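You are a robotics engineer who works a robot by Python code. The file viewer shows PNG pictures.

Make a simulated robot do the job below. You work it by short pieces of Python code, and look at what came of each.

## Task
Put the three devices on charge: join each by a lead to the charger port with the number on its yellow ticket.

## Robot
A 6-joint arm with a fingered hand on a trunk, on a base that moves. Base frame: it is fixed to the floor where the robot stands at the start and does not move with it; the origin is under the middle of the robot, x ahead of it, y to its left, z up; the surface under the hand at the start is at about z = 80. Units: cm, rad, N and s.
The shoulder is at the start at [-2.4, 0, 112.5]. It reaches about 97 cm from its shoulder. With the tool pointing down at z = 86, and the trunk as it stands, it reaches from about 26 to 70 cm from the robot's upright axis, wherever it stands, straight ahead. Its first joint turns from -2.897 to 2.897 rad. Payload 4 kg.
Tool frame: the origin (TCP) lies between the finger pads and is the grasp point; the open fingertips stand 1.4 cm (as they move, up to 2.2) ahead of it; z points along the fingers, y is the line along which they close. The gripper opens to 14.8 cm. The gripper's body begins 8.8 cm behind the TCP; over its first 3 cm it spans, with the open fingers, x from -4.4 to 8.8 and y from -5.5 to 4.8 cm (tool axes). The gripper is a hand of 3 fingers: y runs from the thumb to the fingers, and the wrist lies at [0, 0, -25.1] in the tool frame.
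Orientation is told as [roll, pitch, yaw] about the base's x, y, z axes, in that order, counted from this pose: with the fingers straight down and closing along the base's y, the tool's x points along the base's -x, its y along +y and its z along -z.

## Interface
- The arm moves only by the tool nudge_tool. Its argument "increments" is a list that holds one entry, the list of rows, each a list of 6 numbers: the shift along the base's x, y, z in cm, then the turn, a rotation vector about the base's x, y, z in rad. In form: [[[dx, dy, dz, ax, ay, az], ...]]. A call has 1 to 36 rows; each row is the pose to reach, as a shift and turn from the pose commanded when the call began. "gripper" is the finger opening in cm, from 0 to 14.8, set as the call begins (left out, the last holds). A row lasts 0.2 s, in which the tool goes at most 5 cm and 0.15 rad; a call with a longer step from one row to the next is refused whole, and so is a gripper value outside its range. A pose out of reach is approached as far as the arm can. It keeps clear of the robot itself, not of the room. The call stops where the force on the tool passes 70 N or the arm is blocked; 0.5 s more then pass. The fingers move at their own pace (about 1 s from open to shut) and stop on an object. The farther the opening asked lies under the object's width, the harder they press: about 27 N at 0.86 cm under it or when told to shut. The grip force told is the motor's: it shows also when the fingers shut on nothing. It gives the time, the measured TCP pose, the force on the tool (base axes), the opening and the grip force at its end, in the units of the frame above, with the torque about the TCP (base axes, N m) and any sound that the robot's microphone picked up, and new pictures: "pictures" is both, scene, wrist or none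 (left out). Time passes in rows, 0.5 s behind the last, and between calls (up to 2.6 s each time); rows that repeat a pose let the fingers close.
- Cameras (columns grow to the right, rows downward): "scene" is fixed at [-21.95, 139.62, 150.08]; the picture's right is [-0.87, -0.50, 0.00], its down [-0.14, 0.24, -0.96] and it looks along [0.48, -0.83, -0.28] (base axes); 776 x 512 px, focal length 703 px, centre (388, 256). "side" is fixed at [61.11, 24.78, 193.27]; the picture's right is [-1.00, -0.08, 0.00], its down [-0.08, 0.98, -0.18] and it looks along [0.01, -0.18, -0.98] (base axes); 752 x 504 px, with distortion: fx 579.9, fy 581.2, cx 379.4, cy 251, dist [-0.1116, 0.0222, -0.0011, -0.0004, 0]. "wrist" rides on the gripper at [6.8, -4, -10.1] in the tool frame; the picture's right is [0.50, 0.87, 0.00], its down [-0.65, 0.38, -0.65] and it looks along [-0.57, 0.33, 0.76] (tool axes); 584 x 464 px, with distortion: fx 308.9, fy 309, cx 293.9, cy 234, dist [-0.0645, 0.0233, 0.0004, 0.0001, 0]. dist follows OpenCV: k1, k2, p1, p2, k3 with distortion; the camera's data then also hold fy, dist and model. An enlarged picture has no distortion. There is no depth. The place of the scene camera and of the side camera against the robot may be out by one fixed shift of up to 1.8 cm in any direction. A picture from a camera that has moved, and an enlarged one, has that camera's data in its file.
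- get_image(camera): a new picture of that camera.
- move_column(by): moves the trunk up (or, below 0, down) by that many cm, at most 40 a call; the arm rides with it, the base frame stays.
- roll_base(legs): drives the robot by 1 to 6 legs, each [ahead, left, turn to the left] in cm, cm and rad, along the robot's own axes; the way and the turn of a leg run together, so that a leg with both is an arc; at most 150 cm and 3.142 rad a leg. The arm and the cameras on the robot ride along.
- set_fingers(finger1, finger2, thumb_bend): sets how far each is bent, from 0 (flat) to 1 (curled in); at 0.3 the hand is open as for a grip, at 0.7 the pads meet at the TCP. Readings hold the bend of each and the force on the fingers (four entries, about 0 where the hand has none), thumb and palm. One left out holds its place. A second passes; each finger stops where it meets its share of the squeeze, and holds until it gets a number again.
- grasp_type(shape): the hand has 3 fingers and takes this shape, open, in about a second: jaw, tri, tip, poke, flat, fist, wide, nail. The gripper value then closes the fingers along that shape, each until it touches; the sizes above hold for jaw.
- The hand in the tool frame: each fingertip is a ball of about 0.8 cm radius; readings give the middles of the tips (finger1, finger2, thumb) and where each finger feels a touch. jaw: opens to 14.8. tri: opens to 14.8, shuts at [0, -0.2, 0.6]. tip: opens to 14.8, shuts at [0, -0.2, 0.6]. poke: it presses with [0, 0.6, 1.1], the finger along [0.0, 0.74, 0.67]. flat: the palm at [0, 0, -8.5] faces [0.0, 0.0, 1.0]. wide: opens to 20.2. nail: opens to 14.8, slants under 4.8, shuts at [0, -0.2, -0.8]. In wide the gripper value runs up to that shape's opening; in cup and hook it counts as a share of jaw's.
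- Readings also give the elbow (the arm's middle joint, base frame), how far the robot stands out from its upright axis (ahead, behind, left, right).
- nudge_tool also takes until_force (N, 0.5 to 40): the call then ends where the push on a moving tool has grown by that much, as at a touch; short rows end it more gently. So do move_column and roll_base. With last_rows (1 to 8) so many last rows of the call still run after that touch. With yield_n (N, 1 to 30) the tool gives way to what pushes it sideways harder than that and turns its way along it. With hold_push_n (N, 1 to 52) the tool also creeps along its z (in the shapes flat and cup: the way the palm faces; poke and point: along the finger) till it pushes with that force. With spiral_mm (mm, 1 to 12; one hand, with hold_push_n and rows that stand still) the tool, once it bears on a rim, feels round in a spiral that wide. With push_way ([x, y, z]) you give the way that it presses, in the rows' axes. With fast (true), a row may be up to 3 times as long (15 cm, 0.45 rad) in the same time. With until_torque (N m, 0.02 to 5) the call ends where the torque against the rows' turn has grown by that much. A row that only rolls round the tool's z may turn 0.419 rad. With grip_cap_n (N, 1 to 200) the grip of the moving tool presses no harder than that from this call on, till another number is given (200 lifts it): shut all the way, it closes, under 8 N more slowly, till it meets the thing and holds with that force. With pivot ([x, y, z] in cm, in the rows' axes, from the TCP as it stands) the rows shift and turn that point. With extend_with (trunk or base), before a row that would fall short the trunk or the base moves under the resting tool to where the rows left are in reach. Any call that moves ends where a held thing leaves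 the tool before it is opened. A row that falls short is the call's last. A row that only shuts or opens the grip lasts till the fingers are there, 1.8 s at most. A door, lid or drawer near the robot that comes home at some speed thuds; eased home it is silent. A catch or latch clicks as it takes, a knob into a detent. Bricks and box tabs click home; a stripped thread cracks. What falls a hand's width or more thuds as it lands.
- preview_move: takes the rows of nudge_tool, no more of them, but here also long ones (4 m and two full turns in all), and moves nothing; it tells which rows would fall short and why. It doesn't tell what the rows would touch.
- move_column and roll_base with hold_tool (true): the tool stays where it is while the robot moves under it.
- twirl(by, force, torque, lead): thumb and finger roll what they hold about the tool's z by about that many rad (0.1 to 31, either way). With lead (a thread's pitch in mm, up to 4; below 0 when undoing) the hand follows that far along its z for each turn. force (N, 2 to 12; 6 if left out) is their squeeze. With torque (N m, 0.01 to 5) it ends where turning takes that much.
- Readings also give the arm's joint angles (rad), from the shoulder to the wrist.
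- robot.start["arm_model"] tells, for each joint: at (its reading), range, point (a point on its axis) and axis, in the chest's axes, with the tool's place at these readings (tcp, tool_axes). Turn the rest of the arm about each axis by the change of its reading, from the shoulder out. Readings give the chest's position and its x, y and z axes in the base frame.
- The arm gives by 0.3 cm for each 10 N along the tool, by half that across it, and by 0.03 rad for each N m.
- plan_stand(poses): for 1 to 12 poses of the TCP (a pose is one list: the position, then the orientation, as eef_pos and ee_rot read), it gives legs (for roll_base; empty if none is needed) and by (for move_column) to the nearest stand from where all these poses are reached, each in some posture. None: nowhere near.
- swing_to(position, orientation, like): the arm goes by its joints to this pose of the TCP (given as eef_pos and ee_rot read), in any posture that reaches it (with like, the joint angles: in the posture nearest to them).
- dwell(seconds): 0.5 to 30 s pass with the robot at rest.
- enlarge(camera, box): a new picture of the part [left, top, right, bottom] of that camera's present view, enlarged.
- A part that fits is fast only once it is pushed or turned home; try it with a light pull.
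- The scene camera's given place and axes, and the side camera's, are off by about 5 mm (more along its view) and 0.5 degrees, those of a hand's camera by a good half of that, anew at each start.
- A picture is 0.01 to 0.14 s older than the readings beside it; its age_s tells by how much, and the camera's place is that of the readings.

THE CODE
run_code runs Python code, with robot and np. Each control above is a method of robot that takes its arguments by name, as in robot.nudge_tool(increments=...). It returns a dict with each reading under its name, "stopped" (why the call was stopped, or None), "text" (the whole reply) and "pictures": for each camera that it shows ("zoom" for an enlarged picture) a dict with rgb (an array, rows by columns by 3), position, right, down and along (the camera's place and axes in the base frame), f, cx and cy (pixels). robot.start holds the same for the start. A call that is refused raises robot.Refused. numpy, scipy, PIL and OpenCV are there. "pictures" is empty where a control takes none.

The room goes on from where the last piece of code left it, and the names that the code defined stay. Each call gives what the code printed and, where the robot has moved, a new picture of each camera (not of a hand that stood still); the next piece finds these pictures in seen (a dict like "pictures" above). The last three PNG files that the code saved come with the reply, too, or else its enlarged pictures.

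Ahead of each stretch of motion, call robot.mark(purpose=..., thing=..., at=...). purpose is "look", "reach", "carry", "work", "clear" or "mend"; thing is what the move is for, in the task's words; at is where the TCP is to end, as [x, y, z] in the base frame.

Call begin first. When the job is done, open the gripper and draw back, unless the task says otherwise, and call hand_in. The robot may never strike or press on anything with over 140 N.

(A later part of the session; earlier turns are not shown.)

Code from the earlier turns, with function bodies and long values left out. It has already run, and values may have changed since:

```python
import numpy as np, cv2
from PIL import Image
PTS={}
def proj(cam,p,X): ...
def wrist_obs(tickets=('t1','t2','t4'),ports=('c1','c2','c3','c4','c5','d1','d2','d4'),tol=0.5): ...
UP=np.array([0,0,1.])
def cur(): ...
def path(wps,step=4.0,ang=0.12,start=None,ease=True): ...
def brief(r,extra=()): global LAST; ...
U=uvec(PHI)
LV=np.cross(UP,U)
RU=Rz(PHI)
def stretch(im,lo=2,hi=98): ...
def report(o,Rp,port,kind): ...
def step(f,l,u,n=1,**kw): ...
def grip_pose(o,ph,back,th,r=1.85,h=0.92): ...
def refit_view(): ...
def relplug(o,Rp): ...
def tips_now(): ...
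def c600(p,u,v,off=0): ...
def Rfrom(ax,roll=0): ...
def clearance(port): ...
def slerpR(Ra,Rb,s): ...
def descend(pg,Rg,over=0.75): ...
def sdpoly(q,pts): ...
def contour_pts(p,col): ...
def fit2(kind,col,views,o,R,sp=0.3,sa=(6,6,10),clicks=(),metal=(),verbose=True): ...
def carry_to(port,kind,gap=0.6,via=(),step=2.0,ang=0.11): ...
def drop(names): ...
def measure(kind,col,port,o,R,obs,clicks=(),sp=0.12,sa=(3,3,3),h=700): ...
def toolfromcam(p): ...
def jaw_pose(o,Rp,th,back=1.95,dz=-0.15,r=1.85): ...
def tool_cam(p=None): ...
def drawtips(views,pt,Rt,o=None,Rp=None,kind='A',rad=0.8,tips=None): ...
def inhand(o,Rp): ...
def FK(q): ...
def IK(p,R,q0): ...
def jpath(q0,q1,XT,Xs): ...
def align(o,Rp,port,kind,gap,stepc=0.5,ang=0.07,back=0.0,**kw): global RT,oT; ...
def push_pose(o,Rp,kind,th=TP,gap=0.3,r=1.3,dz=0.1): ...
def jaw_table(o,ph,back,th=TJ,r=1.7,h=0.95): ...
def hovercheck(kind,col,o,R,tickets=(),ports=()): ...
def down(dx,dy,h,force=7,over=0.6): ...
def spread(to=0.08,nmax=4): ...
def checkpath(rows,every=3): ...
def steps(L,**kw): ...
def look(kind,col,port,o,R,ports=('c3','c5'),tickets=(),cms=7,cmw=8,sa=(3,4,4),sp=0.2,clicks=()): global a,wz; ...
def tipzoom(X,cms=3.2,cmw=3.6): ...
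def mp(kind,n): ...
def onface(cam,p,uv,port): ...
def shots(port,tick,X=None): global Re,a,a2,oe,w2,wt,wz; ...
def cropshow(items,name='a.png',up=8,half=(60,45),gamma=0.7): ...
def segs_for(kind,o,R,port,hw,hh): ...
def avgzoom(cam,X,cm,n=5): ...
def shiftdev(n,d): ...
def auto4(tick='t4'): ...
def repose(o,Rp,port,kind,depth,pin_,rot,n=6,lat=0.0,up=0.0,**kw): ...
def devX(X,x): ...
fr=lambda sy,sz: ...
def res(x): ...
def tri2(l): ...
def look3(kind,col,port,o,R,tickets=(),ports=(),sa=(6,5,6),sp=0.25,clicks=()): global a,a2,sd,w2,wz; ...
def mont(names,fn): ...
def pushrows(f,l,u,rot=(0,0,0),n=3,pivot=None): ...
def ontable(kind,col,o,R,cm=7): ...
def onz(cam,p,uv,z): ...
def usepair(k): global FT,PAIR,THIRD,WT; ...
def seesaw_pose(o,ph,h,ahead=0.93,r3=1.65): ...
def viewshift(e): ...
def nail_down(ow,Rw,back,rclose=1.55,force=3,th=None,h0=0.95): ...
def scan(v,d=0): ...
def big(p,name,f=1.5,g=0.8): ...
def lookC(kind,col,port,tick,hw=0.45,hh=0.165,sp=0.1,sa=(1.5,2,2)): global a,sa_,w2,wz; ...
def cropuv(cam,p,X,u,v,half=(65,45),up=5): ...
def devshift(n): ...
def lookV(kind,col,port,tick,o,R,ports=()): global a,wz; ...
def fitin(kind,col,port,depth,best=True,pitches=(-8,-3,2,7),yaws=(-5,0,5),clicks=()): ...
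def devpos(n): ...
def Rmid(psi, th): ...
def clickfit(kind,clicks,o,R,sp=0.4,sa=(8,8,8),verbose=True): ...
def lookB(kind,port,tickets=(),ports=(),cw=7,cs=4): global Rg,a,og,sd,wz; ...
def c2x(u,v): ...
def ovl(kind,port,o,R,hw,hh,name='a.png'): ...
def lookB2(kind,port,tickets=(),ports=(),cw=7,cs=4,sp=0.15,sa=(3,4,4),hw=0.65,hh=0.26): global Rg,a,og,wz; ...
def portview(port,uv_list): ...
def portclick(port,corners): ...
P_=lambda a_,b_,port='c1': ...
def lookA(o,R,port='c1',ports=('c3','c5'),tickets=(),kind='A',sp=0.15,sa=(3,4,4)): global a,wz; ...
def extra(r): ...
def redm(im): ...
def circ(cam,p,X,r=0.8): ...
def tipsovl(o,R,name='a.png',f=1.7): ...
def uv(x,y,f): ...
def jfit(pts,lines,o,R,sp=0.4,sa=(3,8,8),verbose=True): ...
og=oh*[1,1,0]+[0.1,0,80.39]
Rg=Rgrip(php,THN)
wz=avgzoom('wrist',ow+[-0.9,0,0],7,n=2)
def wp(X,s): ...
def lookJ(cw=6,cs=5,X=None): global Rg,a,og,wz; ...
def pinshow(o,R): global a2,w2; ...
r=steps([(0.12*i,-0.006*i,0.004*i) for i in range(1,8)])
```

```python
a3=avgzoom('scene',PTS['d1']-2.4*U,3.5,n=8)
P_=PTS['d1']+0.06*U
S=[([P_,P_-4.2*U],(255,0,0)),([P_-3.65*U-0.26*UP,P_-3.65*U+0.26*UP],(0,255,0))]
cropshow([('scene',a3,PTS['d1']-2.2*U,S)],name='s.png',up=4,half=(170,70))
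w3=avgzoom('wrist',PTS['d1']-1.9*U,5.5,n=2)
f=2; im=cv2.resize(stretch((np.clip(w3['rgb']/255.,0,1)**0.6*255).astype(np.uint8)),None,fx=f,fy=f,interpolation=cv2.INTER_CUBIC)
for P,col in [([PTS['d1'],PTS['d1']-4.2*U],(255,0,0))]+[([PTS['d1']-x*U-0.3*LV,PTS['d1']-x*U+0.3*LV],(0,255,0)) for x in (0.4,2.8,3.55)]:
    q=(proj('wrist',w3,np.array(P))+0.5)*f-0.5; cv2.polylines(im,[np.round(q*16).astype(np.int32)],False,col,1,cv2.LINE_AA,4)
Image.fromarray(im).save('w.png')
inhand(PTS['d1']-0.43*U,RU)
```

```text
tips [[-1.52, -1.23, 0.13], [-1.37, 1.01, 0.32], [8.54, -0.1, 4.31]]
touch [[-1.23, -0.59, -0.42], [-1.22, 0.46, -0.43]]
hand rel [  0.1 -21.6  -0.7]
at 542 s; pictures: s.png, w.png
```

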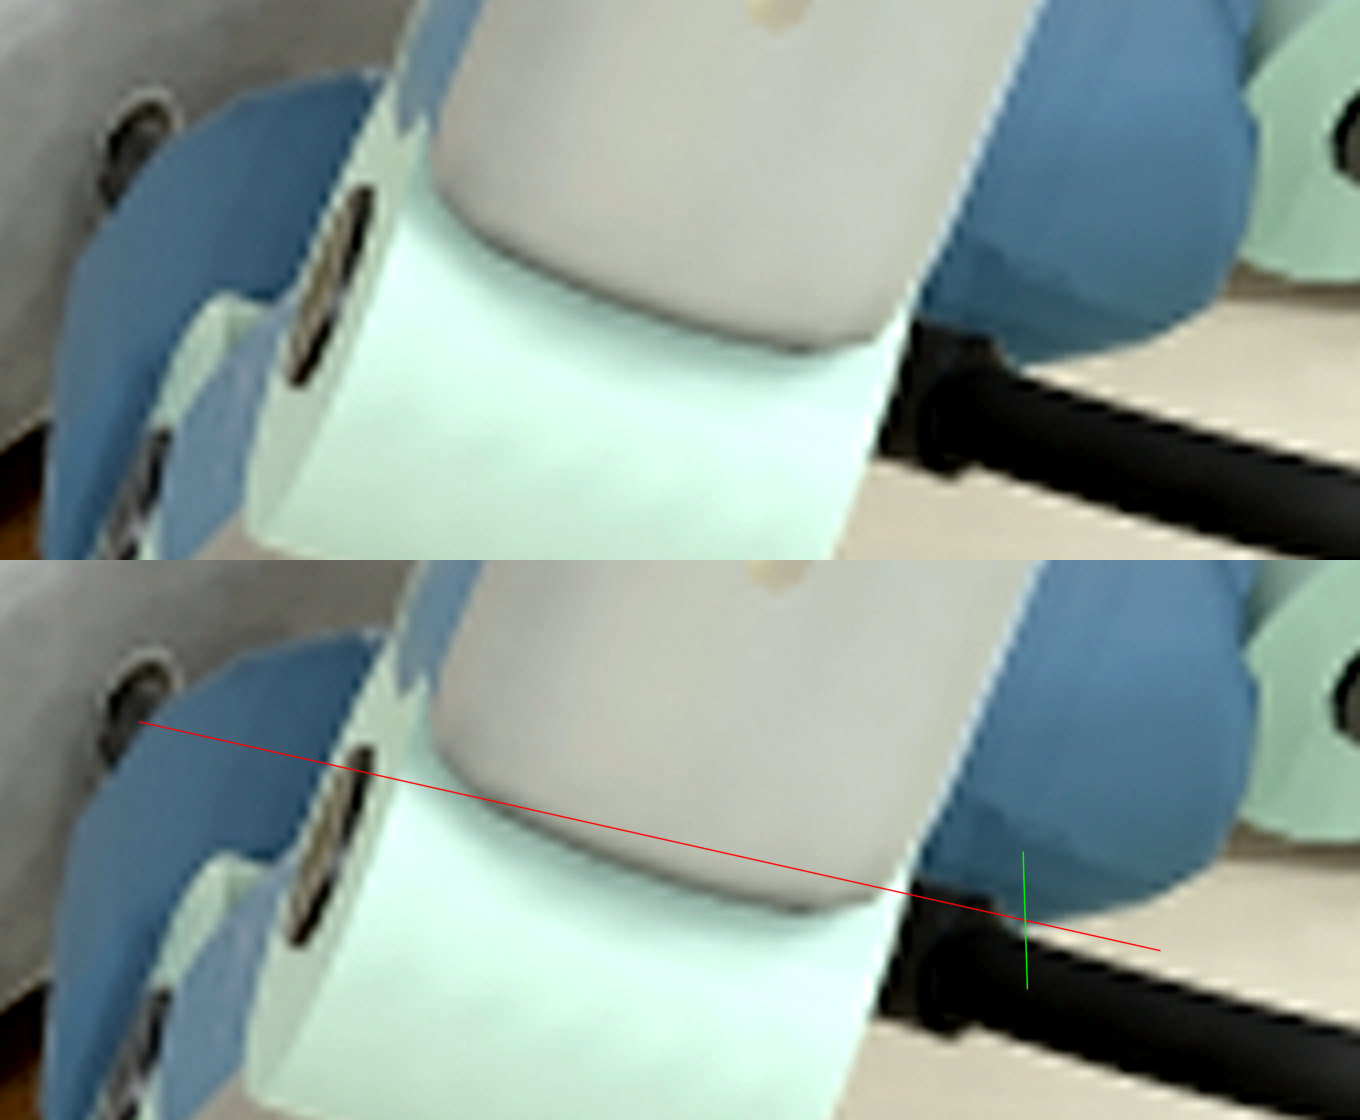

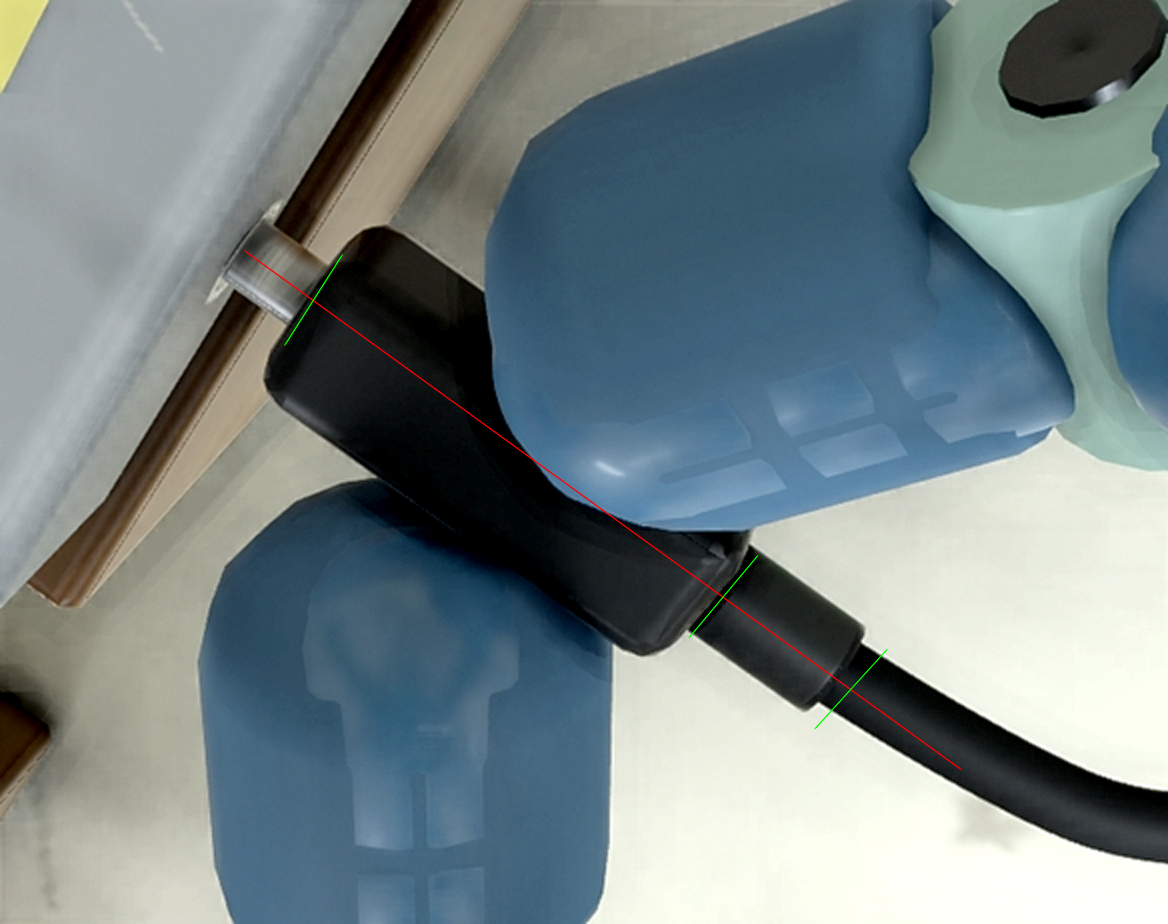

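```python
r=steps([(0.0,-0.03,0.11),(0.06,-0.05,0.19),(0.18,-0.05,0.2),(0.30,-0.05,0.2),(0.42,-0.05,0.2)]); extra(r)
def lookJ2():
    global a3,w3,wz
    robot.get_image(camera='wrist'); wrist_obs(('t1',),()); refit_view()
    a3=avgzoom('scene',PTS['d1']-2.4*U,3.5,n=6); P_=PTS['d1']+0.06*U
    S=[([P_,P_-4.2*U],(255,0,0)),([P_-3.15*U-0.26*UP,P_-3.15*U+0.26*UP],(0,255,0))]
    cropshow([('scene',a3,PTS['d1']-2.2*U,S)],name='s.png',up=4,half=(170,70))
    w3=avgzoom('wrist',PTS['d1']-1.7*U,5.5,n=2)
    f=2; im=cv2.resize(stretch((np.clip(w3['rgb']/255.,0,1)**0.6*255).astype(np.uint8)),None,fx=f,fy=f,interpolation=cv2.INTER_CUBIC)
    for P,col in [([PTS['d1'],PTS['d1']-4.2*U],(255,0,0))]+[([PTS['d1']-x*U-0.3*LV,PTS['d1']-x*U+0.3*LV],(0,255,0)) for x in (0.0,2.4,3.05)]:
        q=(proj('wrist',w3,np.array(P))+0.5)*f-0.5; cv2.polylines(im,[np.round(q*16).astype(np.int32)],False,col,1,cv2.LINE_AA,4)
    Image.fromarray(im).save('w.png'); inhand(PTS['d1'],RU)
lookJ2()
```

```text
{'t': 543.1, 'eef_pos': [67.85, 24.58, 83.69], 'ee_rot': [-0.378, -0.002, 1.636], 'contact_force': [-15.1, -0.3, 0.0], 'wrist_torque': [0.0, -0.03, 0.02], 'gripper_force': 22.5, 'bend': [0.74, 0.75, 0.01], 'finger forces': [22.6, 22.8, 0.1, 0.1, 0.0, 0.0], 'fingertips': [[1.16, 0.05, -1.0], [-1.06, 0.02, -1.07], [-0.05, -10.85, -1.19]], 'touch': [[0.51, 0.1, -0.31], [-0.44, 0.1, -0.31], None]}
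  >> heard: snap
OTHER: [('heard', 'snap')]
[('t1', array([0.03, 0.25]))]
view e [ 0.132 -0.222  0.019  0.001  0.    -0.001] res [-0.006 -0.002  0.006 -0.003 -0.     0.006  0.    -0.006]
tips [[-1.87, -1.32, 0.23], [-1.84, 0.9, 0.32], [8.2, -0.23, 4.44]]
touch [[-1.65, -0.67, -0.42], [-1.64, 0.28, -0.42]]
hand rel [  0.2 -21.7  -0.6]
at 543 s; pictures: scene, wrist, side, s.png, w.png
```

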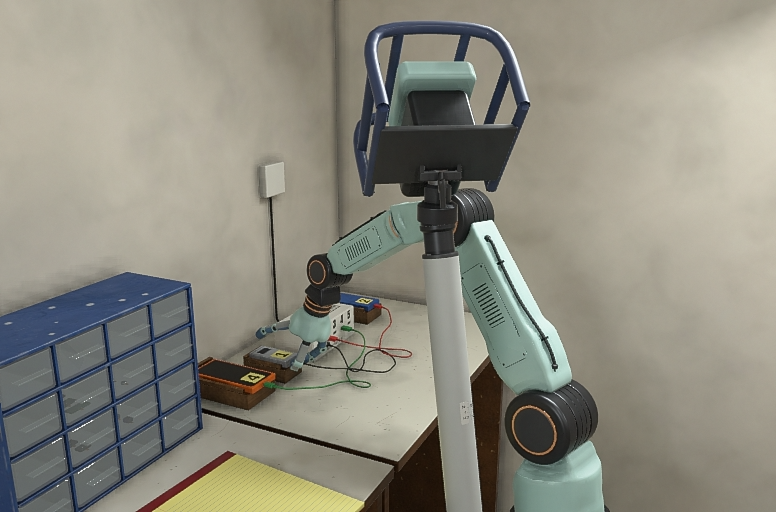

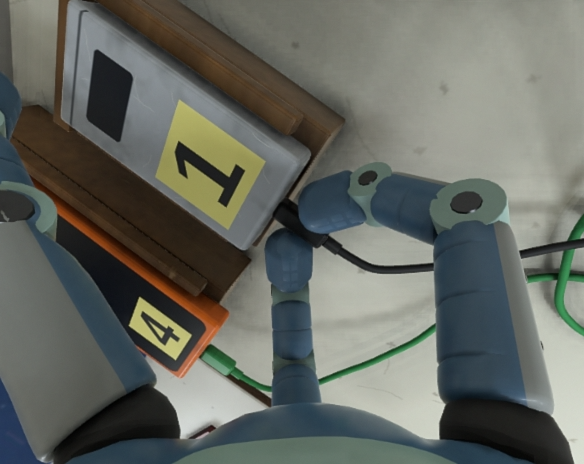

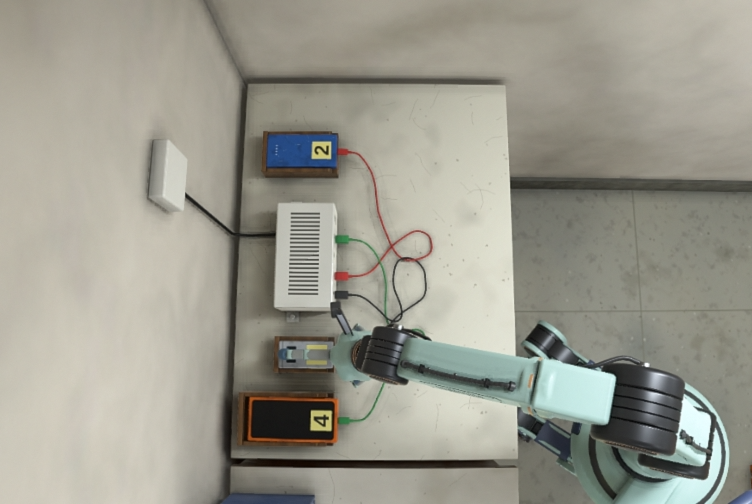

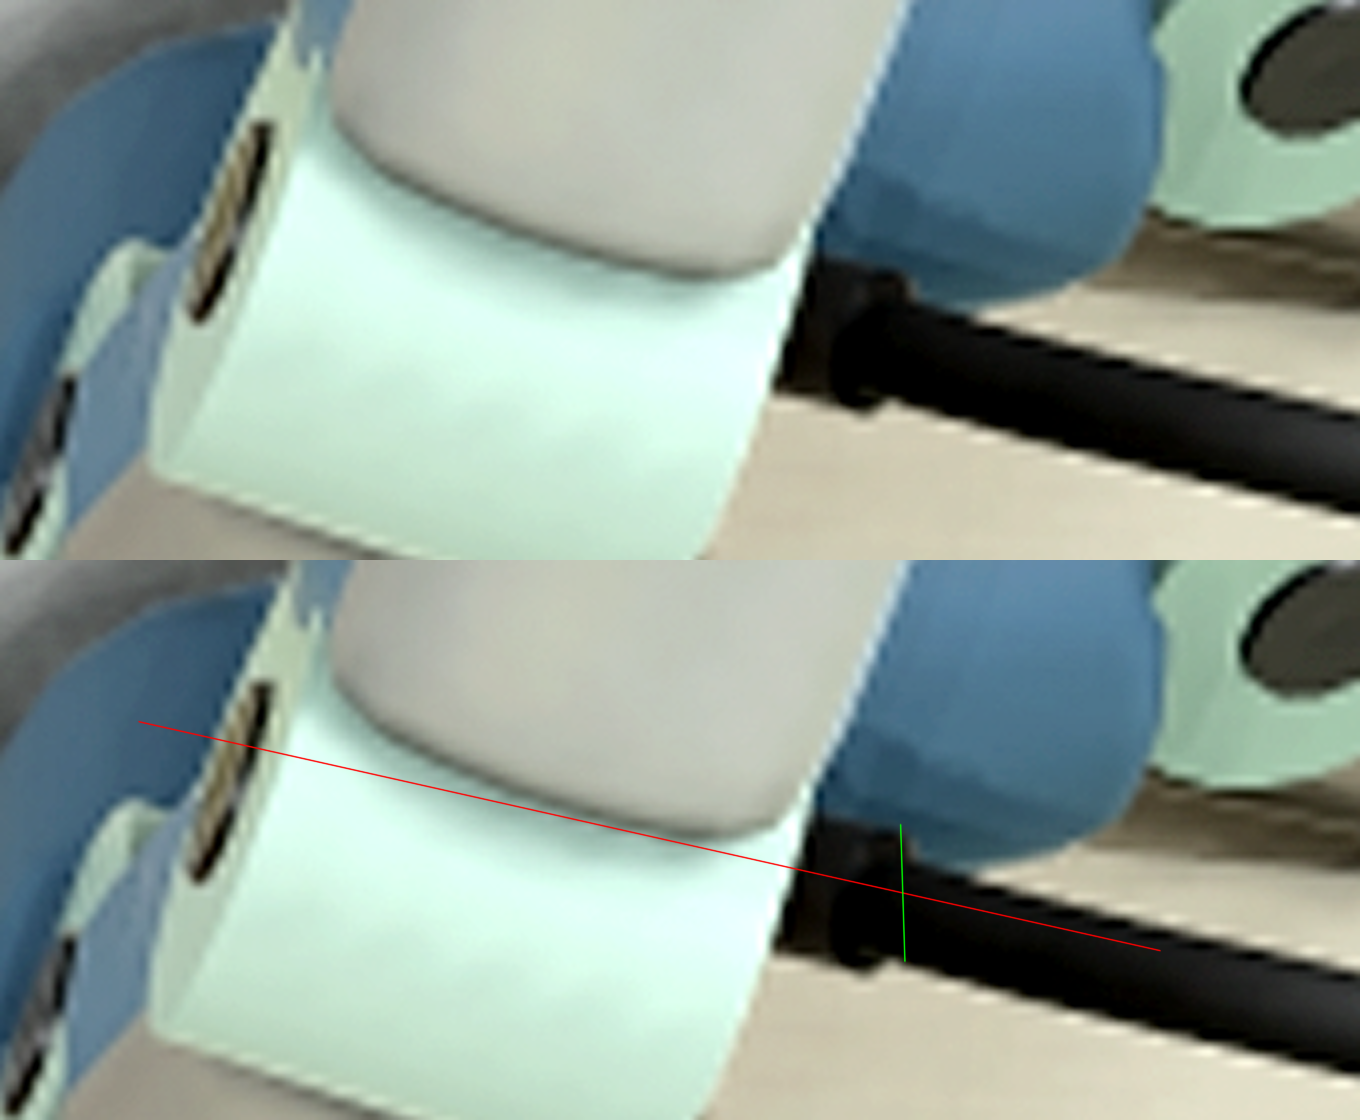

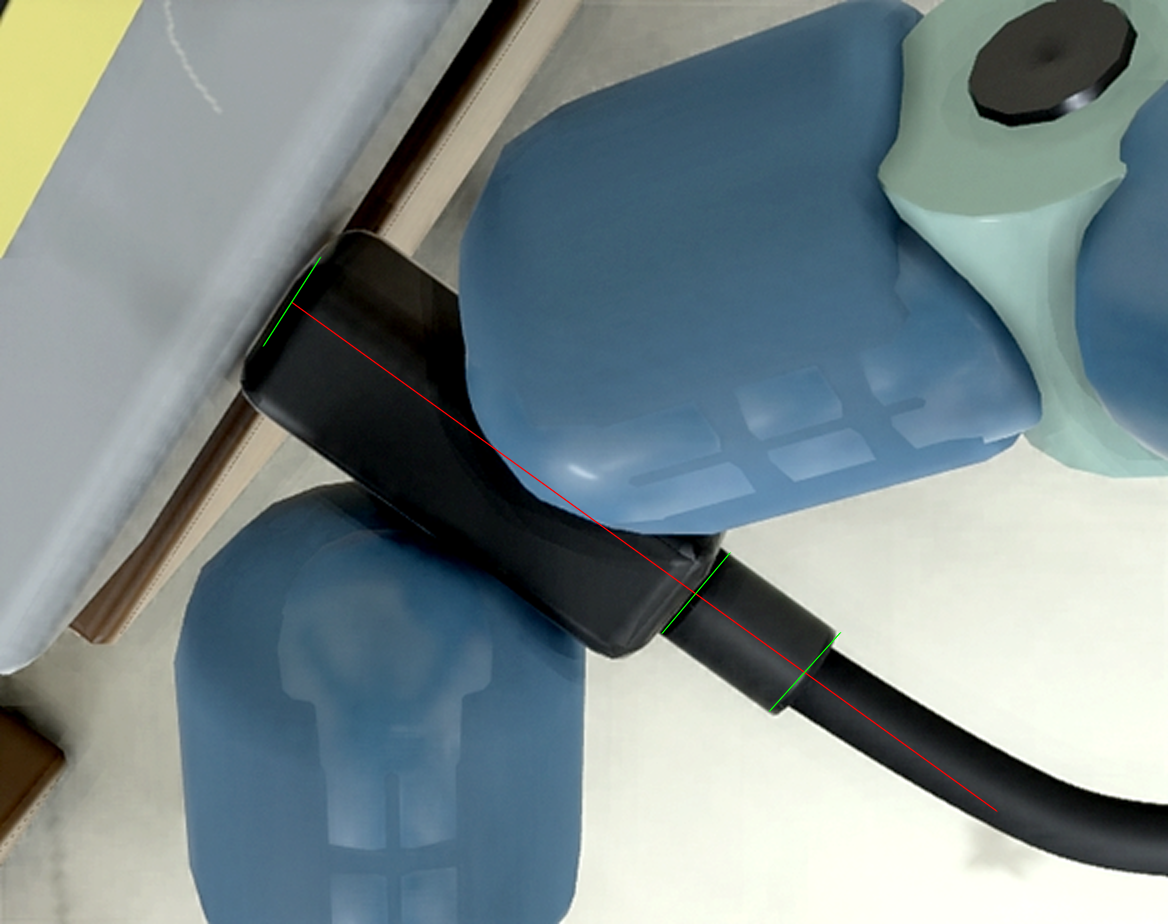

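```python
robot.mark(purpose="work", thing="black lead's jack plug in the grey device", at=[67.35,24.54,83.58])
r=steps([(-0.15,0,-0.03),(-0.3,0,-0.06),(-0.42,0,-0.09),(-0.5,0,-0.1),(-0.5,0,-0.1),(-0.5,0,-0.1)],pictures='wrist')
print(r['text'])
```

```text
{'t': 544.3, 'eef_pos': [67.79, 24.67, 83.69], 'ee_rot': [-0.382, -0.002, 1.635], 'contact_force': [-6.2, 1.1, -0.6], 'mean force': [-5.06, 0.31, -0.74], 'wrist_torque': [0.0, -0.04, 0.0], 'gripper_force': 19.9, 'bend': [0.74, 0.75, 0.01], 'finger forces': [19.6, 19.9, 0.1, 0.0, 0.1, 0.0], 'fingertips': [[1.14, 0.07, -1.05], [-1.06, -0.13, -1.14], [0.07, -10.87, -1.19]], 'touch': [[0.53, 0.0, -0.4], [-0.33, 0.02, -0.42], None]}
t: 544.3
eef_pos: [67.79, 24.67, 83.69]
ee_rot: [-0.382, -0.002, 1.635]
contact_force: [-6.2, 1.1, -0.6]
mean force: [-5.06, 0.31, -0.74]
wrist_torque: [0.0, -0.04, 0.0]
gripper_width: 9.37
gripper_force: 19.9
shape: fingers
bend: [0.74, 0.75, 0.01]
finger forces: [19.6, 19.9, 0.1, 0.0, 0.1, 0.0]
fingertips: [[1.14, 0.07, -1.05], [-1.06, -0.13, -1.14], [0.07, -10.87, -1.19]]
touch: [[0.53, 0.0, -0.4], [-0.33, 0.02, -0.42], -]
joint angles: [-0.396, 0.311, 0.0, 1.635, 0.024, 0.62, 2.854]
elbow: [27.99, 28.6, 122.65]
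joints allow a turn about the tool's z of: [0.175, -5.76]
trunk travel left (down, up): [-7.6, 24.0]
robot x, y, heading: [9.27, 33.56, -0.574]
stands out: [63.2, 31.7, 35.1, 26.0]
chest position: [4.27, 36.82, 93.05]
chest axes: [[0.8167, -0.5312, -0.2257], [0.5453, 0.8383, 0.0002], [0.1891, -0.1232, 0.9742]]
at 544 s; pictures: scene, wrist, side
```

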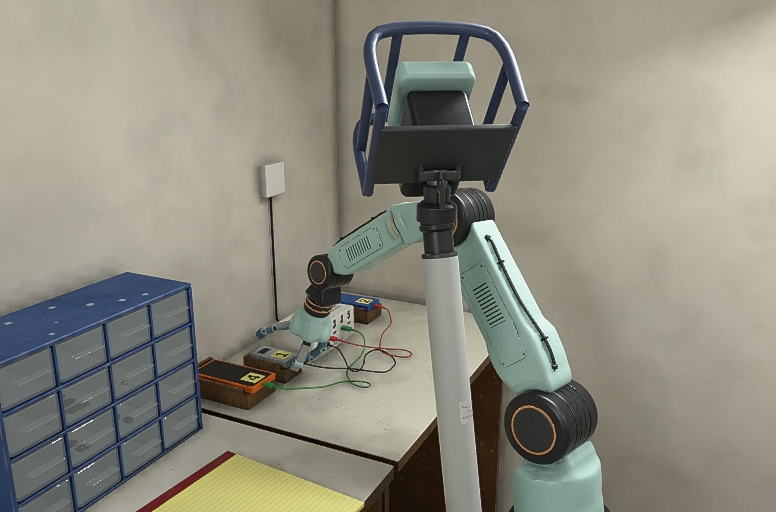

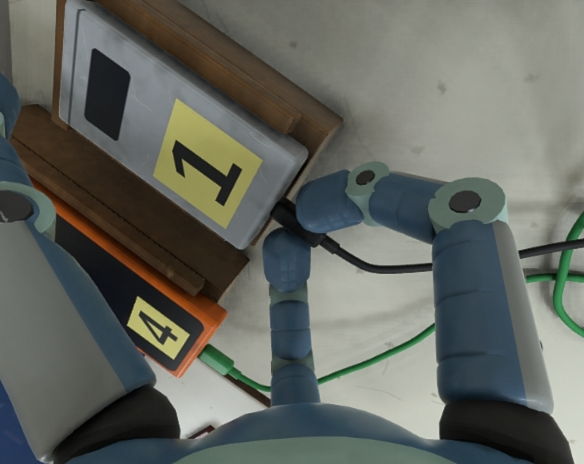

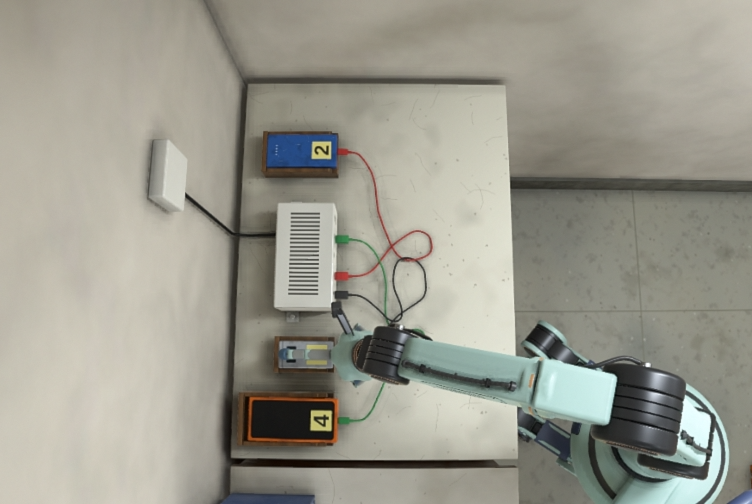

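```python
r=steps([(-0.1,0,0.0),(-0.2,0,0.0),(-0.24,0,0.0),(-0.24,0,0.0),(-0.24,0,0.0)],pictures='wrist')
w=avgzoom('wrist',PTS['d1']-1.7*U,9,n=2); big(w,'w.png')
```

```text
{'t': 545.4, 'eef_pos': [67.55, 24.57, 83.56], 'ee_rot': [-0.382, -0.002, 1.635], 'contact_force': [-2.3, -0.1, -1.1], 'mean force': [-1.77, -0.13, -0.88], 'wrist_torque': [0.04, 0.0, 0.05], 'gripper_force': 19.8, 'bend': [0.74, 0.75, 0.02], 'finger forces': [19.7, 19.5, 0.0, 0.1, 0.0, 0.1], 'fingertips': [[1.2, -0.25, -0.99], [-1.15, -0.19, -1.13], [0.07, -10.87, -1.19]], 'touch': [[0.51, -0.17, -0.35], [-0.42, -0.2, -0.36], None]}
at 545 s; pictures: scene, wrist, side, w.png
```

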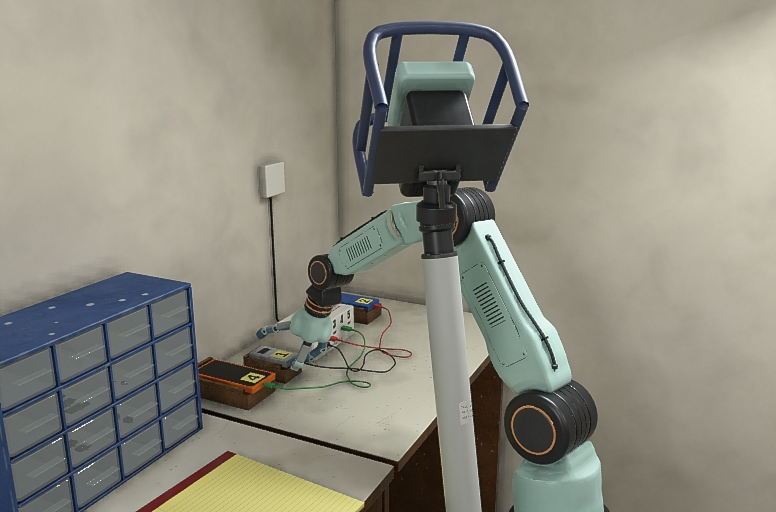

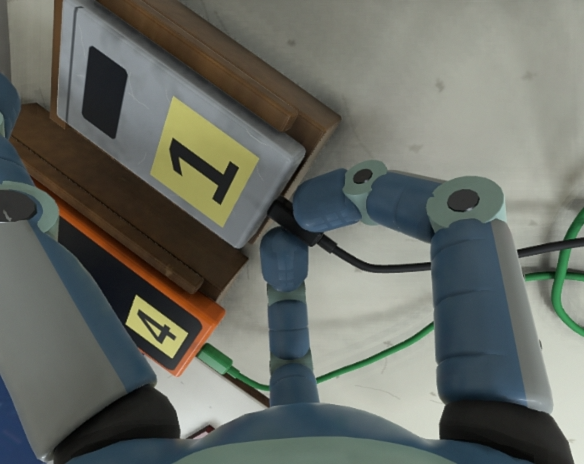

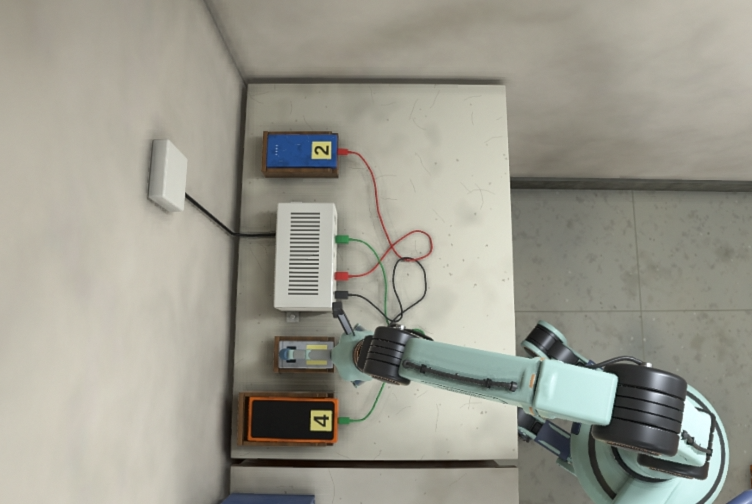

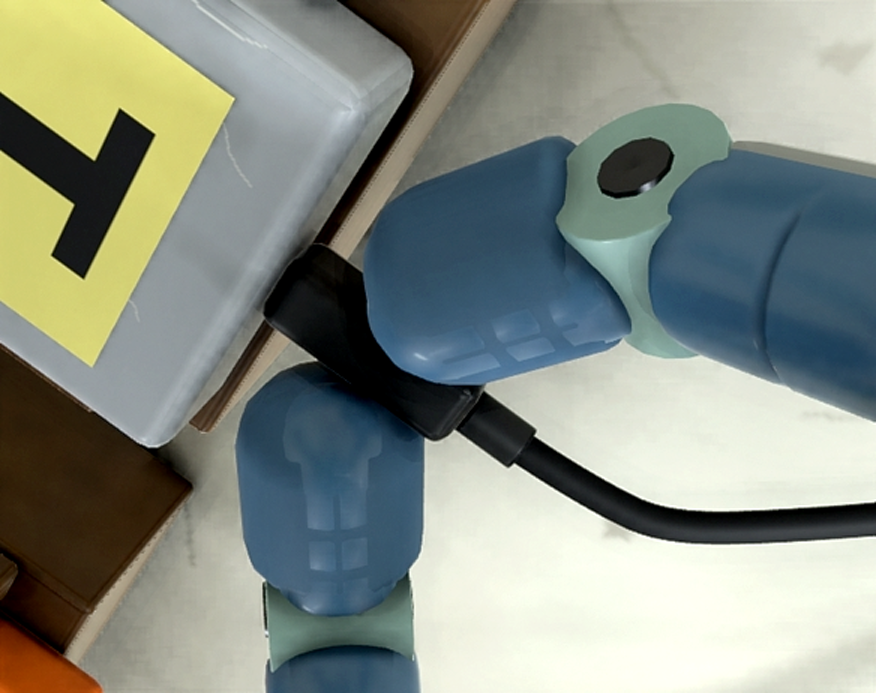

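```python
r=steps([(-0.1,0,0.0),(-0.1,0,0.0)])
robot.mark(purpose="clear", thing="black lead's jack plug", at=[52,24,102])
r=brief(robot.set_fingers(finger1=0.47,finger2=0.47))
w=avgzoom('wrist',PTS['d1']-1.7*U,10,n=2); big(w,'w.png')
```

```text
{'t': 546.0, 'eef_pos': [67.52, 24.56, 83.54], 'ee_rot': [-0.382, -0.002, 1.635], 'contact_force': [-0.7, -0.4, -0.8], 'wrist_torque': [-0.01, 0.05, 0.01], 'gripper_force': 19.8, 'bend': [0.75, 0.75, 0.02], 'finger forces': [19.6, 19.5, 0.0, 0.0, 0.1, 0.0], 'fingertips': [[1.25, -0.18, -1.16], [-1.1, -0.22, -1.12], [0.07, -10.87, -1.19]], 'touch': [[0.45, -0.11, -0.44], [-0.47, -0.18, -0.38], None]}
{'t': 547.3, 'eef_pos': [67.53, 24.56, 83.55], 'ee_rot': [-0.381, -0.003, 1.633], 'contact_force': [0.1, -0.4, -0.6], 'mean force': [0.06, -0.17, -0.06], 'wrist_torque': [-0.04, -0.03, 0.03], 'gripper_force': 0.1, 'bend': [0.5, 0.5, 0.01], 'finger forces': [0.1, 0.0, 0.0, 0.0, 0.1, 0.1], 'fingertips': [[4.04, 2.35, 0.28], [-3.96, 2.29, 0.38], [0.09, -10.86, -1.19]]}
at 547 s; pictures: scene, wrist, side, w.png
```

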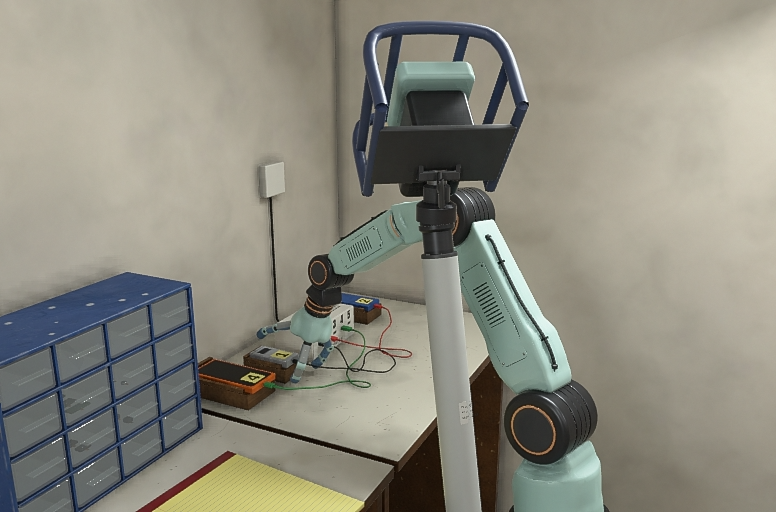

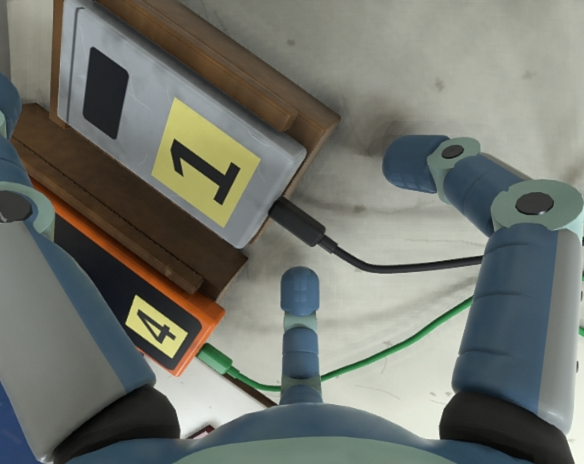

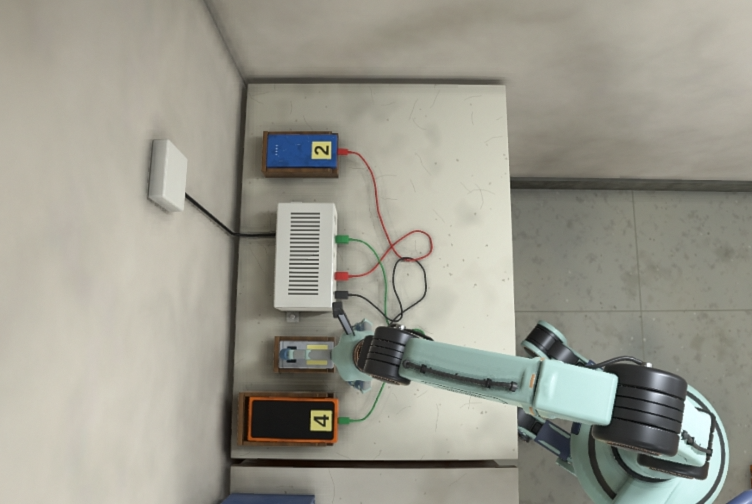

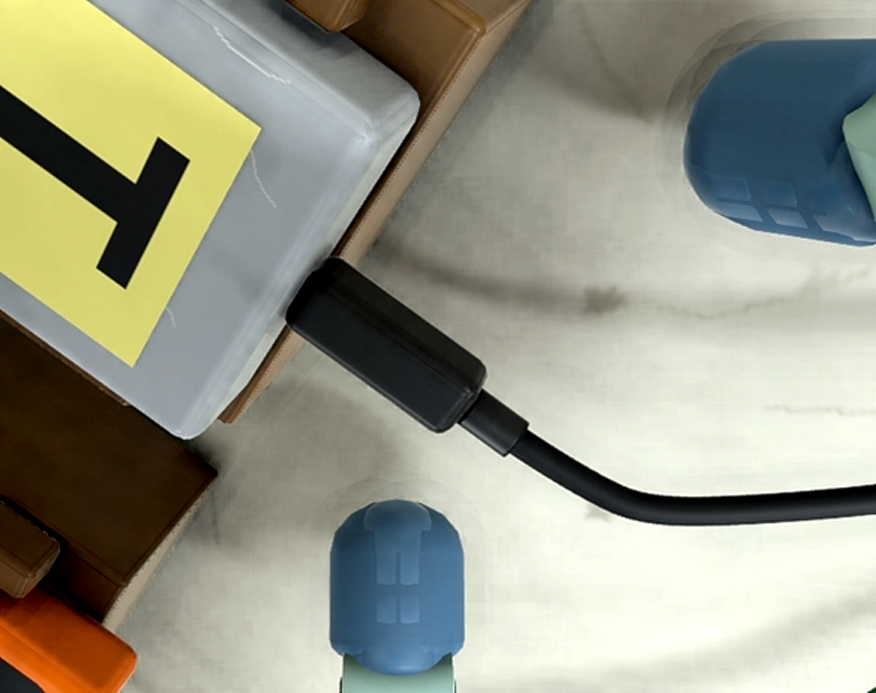

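```python
p,R=cur()
rows=path([(p+np.array([-0.2,0,5]),R),(p+np.array([-3,0,11.5]),R),(np.array([54,24.5,101]),R)],step=3.5)
ok=checkpath(rows)
print(len(rows),np.round(np.array(rows)[:,:3],1).tolist())
```

```text
wrist [[0.02, 0.64, 2.86], [0.01, 0.82, 2.88], [0.02, 0.92, 2.86], [0.04, 0.95, 2.82]] min|q5| 0.6421283187045832 max dq 0.06804041725738119
every row is in reach
fingertips at the last pose, as now bent (base frame): [[52.3, 20.4, 99.8], [51.9, 28.4, 99.8], [63.7, 25.1, 106.1]]
10 [[-0.0, 0.0, 1.2], [-0.1, 0.0, 3.6], [-0.5, 0.0, 6.5], [-1.6, 0.0, 9.3], [-3.2, -0.0, 11.8], [-5.4, -0.0, 13.9], [-7.9, -0.0, 15.5], [-10.6, -0.0, 16.7], [-12.7, -0.1, 17.3], [-13.5, -0.1, 17.4]]
at 547 s; pictures: scene, wrist, side
```

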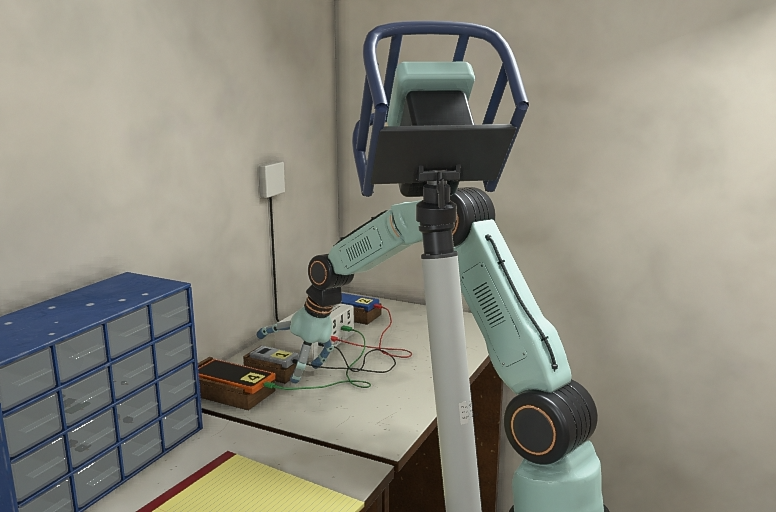

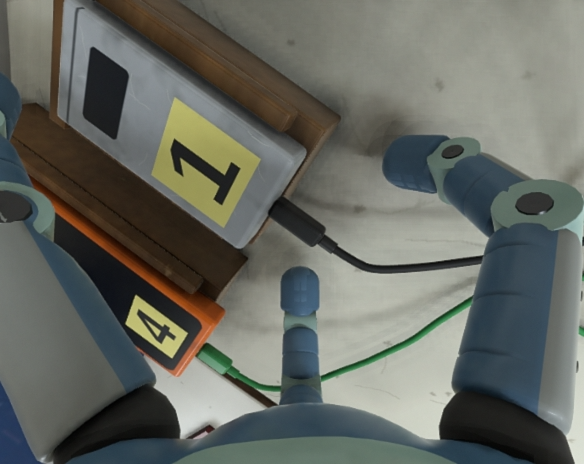

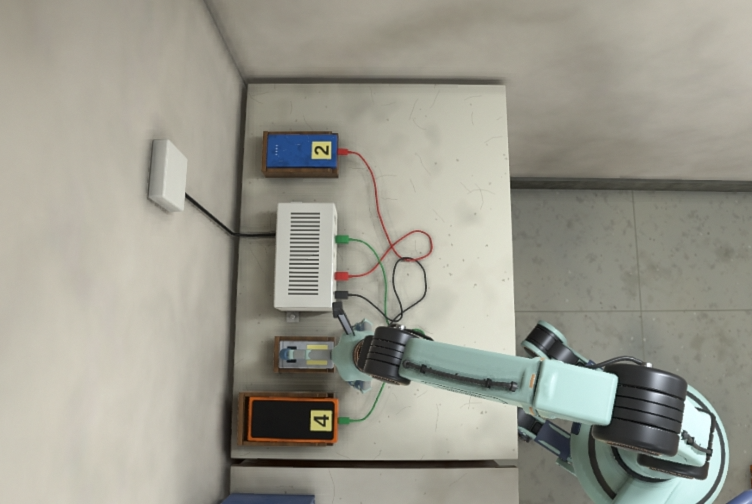

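```python
robot.mark(purpose="clear", thing="black lead's jack plug", at=[54,24.5,101])
p,R=cur()
rows=path([(p+np.array([-0.1,0,4]),R),(p+np.array([-1.2,0,8.5]),R)],step=2.5)
r=brief(robot.nudge_tool(increments=[rows],pictures='wrist'))
if r['stopped']:
    p1,_=cur(); rows=path([(p+np.array([-1.2,0,8.5]),R)],step=2.5)
    r=brief(robot.nudge_tool(increments=[rows],pictures='wrist'))
Wmid=r['pictures']['wrist']
if not r['stopped'] and max(r['finger forces'])<1.0:
    rows=path([(p+np.array([-5,0,13.5]),R),(np.array([54,24.5,101]),R)],step=3.5)
    r=brief(robot.nudge_tool(increments=[rows],gripper=14.8,pictures='both'))
print(r['text'])
```

```text
{'t': 549.0, 'eef_pos': [66.5, 24.6, 91.92], 'ee_rot': [-0.381, -0.003, 1.633], 'contact_force': [-0.1, 0.2, 0.5], 'wrist_torque': [0.0, 0.02, 0.03], 'gripper_force': 0.0, 'bend': [0.47, 0.47, 0.01], 'finger forces': [0.1, 0.0, 0.0, 0.0, 0.0, 0.1], 'fingertips': [[4.35, 2.5, 0.57], [-4.38, 2.53, 0.6], [0.09, -10.86, -1.19]]}
{'t': 550.7, 'eef_pos': [53.99, 24.5, 100.95], 'ee_rot': [-0.381, -0.001, 1.636], 'contact_force': [-0.1, -0.1, -0.3], 'wrist_torque': [0.0, 0.02, 0.01], 'gripper_force': 0.0, 'bend': [0.3, 0.3, 0.3], 'finger forces': [0.0, 0.0, 0.1, 0.0, 0.0, 0.1], 'fingertips': [[7.0, 4.03, 0.55], [-7.08, 4.15, 0.7], [-0.04, -8.21, 0.61]]}
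t: 550.7
eef_pos: [53.99, 24.5, 100.95]
ee_rot: [-0.381, -0.001, 1.636]
contact_force: [-0.1, -0.1, -0.3]
wrist_torque: [0.0, 0.02, 0.01]
gripper_width: 14.74
gripper_force: 0.0
shape: nail
bend: [0.3, 0.3, 0.3]
finger forces: [0.0, 0.0, 0.1, 0.0, 0.0, 0.1]
fingertips: [[7.0, 4.03, 0.55], [-7.08, 4.15, 0.7], [-0.04, -8.21, 0.61]]
joint angles: [-0.356, -0.185, 0.0, 1.803, 0.045, 0.944, 2.815]
elbow: [10.7, 31.15, 129.91]
joints allow a turn about the tool's z of: [0.175, -5.76]
trunk travel left (down, up): [-7.6, 24.0]
robot x, y, heading: [9.27, 33.55, -0.574]
stands out: [50.1, 31.7, 35.2, 26.0]
chest position: [4.31, 36.82, 93.05]
chest axes: [[0.8166, -0.5312, -0.226], [0.5453, 0.8382, 0.0], [0.1895, -0.1232, 0.9741]]
at 551 s; pictures: scene, wrist, side
```

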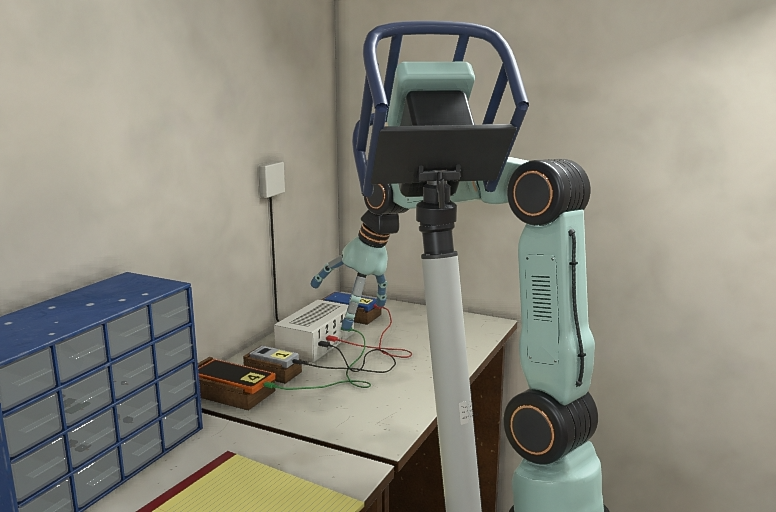

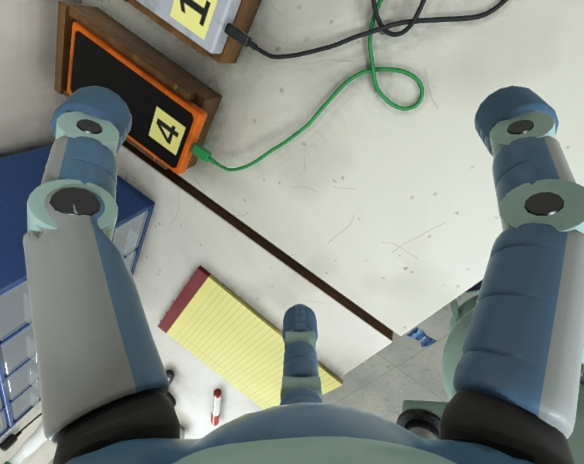

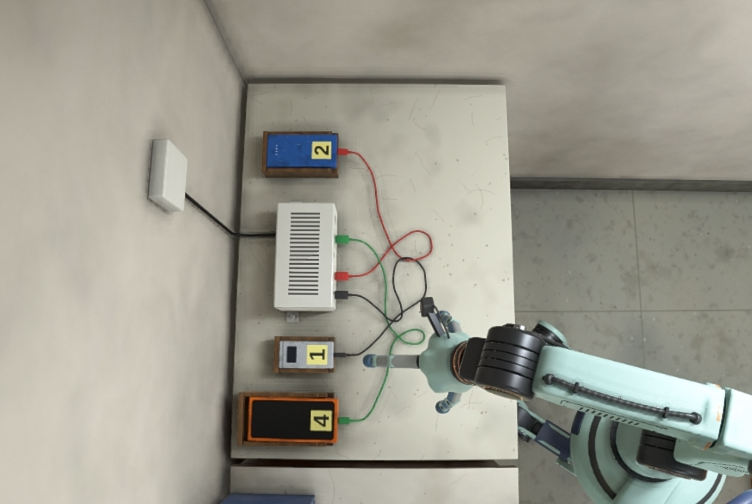

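```python
print({k:np.round(v,2).tolist() for k,v in PTS.items()})
def tile(cam,keys,cm,off=1.0,n=5,size=(620,420)):
    ims=[]
    for k in keys:
        a=avgzoom(cam,PTS[k]-off*U,cm,n=n)
        im=stretch((np.clip(a['rgb']/255.,0,1)**0.8*255).astype(np.uint8))
        im=cv2.resize(im,size,interpolation=cv2.INTER_CUBIC); cv2.putText(im,k,(8,28),0,0.9,(255,0,255),2); ims.append(im)
    return ims
keys=[k for k in PTS if k[0] in 'pd']
print(keys)
```

```text
{'c1': [69.69, 13.28, 84.18], 'c2': [69.96, 9.69, 84.17], 'c3': [70.23, 6.11, 84.17], 'c4': [70.51, 2.5, 84.17], 'c5': [70.77, -1.09, 84.17], 'd1': [68.86, 24.56, 84.17], 'd2': [71.9, -15.33, 84.17], 'd4': [68.03, 36.48, 84.17], 't1fl': [73.64, 26.72, 85.09], 't1fr': [73.91, 23.14, 85.09], 't1nl': [69.87, 26.44, 85.1], 't1nr': [70.13, 22.86, 85.1], 't2fl': [76.66, -13.19, 85.0], 't2fr': [76.93, -16.74, 85.0], 't2nl': [72.91, -13.47, 85.0], 't2nr': [73.18, -17.02, 85.0], 't4fl': [72.8, 38.67, 84.89], 't4fr': [73.1, 35.1, 84.89], 't4nl': [69.02, 38.36, 84.9], 't4nr': [69.32, 34.79, 84.9]}
['d1', 'd2', 'd4']
at 551 s; pictures: none, as the robot has not moved
```

```python
keys=['c1','c2','c4','d1','d2','d4']
ims=tile('side',keys,7)
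Image.fromarray(np.vstack([np.hstack(ims[:3]),np.hstack(ims[3:])])).save('side6.png')
ims=tile('scene',keys,7)
Image.fromarray(np.vstack([np.hstack(ims[:3]),np.hstack(ims[3:])])).save('scene6.png')
a=avgzoom('side',np.array([66,10,83.]),75,n=3); big(a,'all.png',f=1.8)
```

```text
at 551 s; pictures: side6.png, scene6.png, all.png
```

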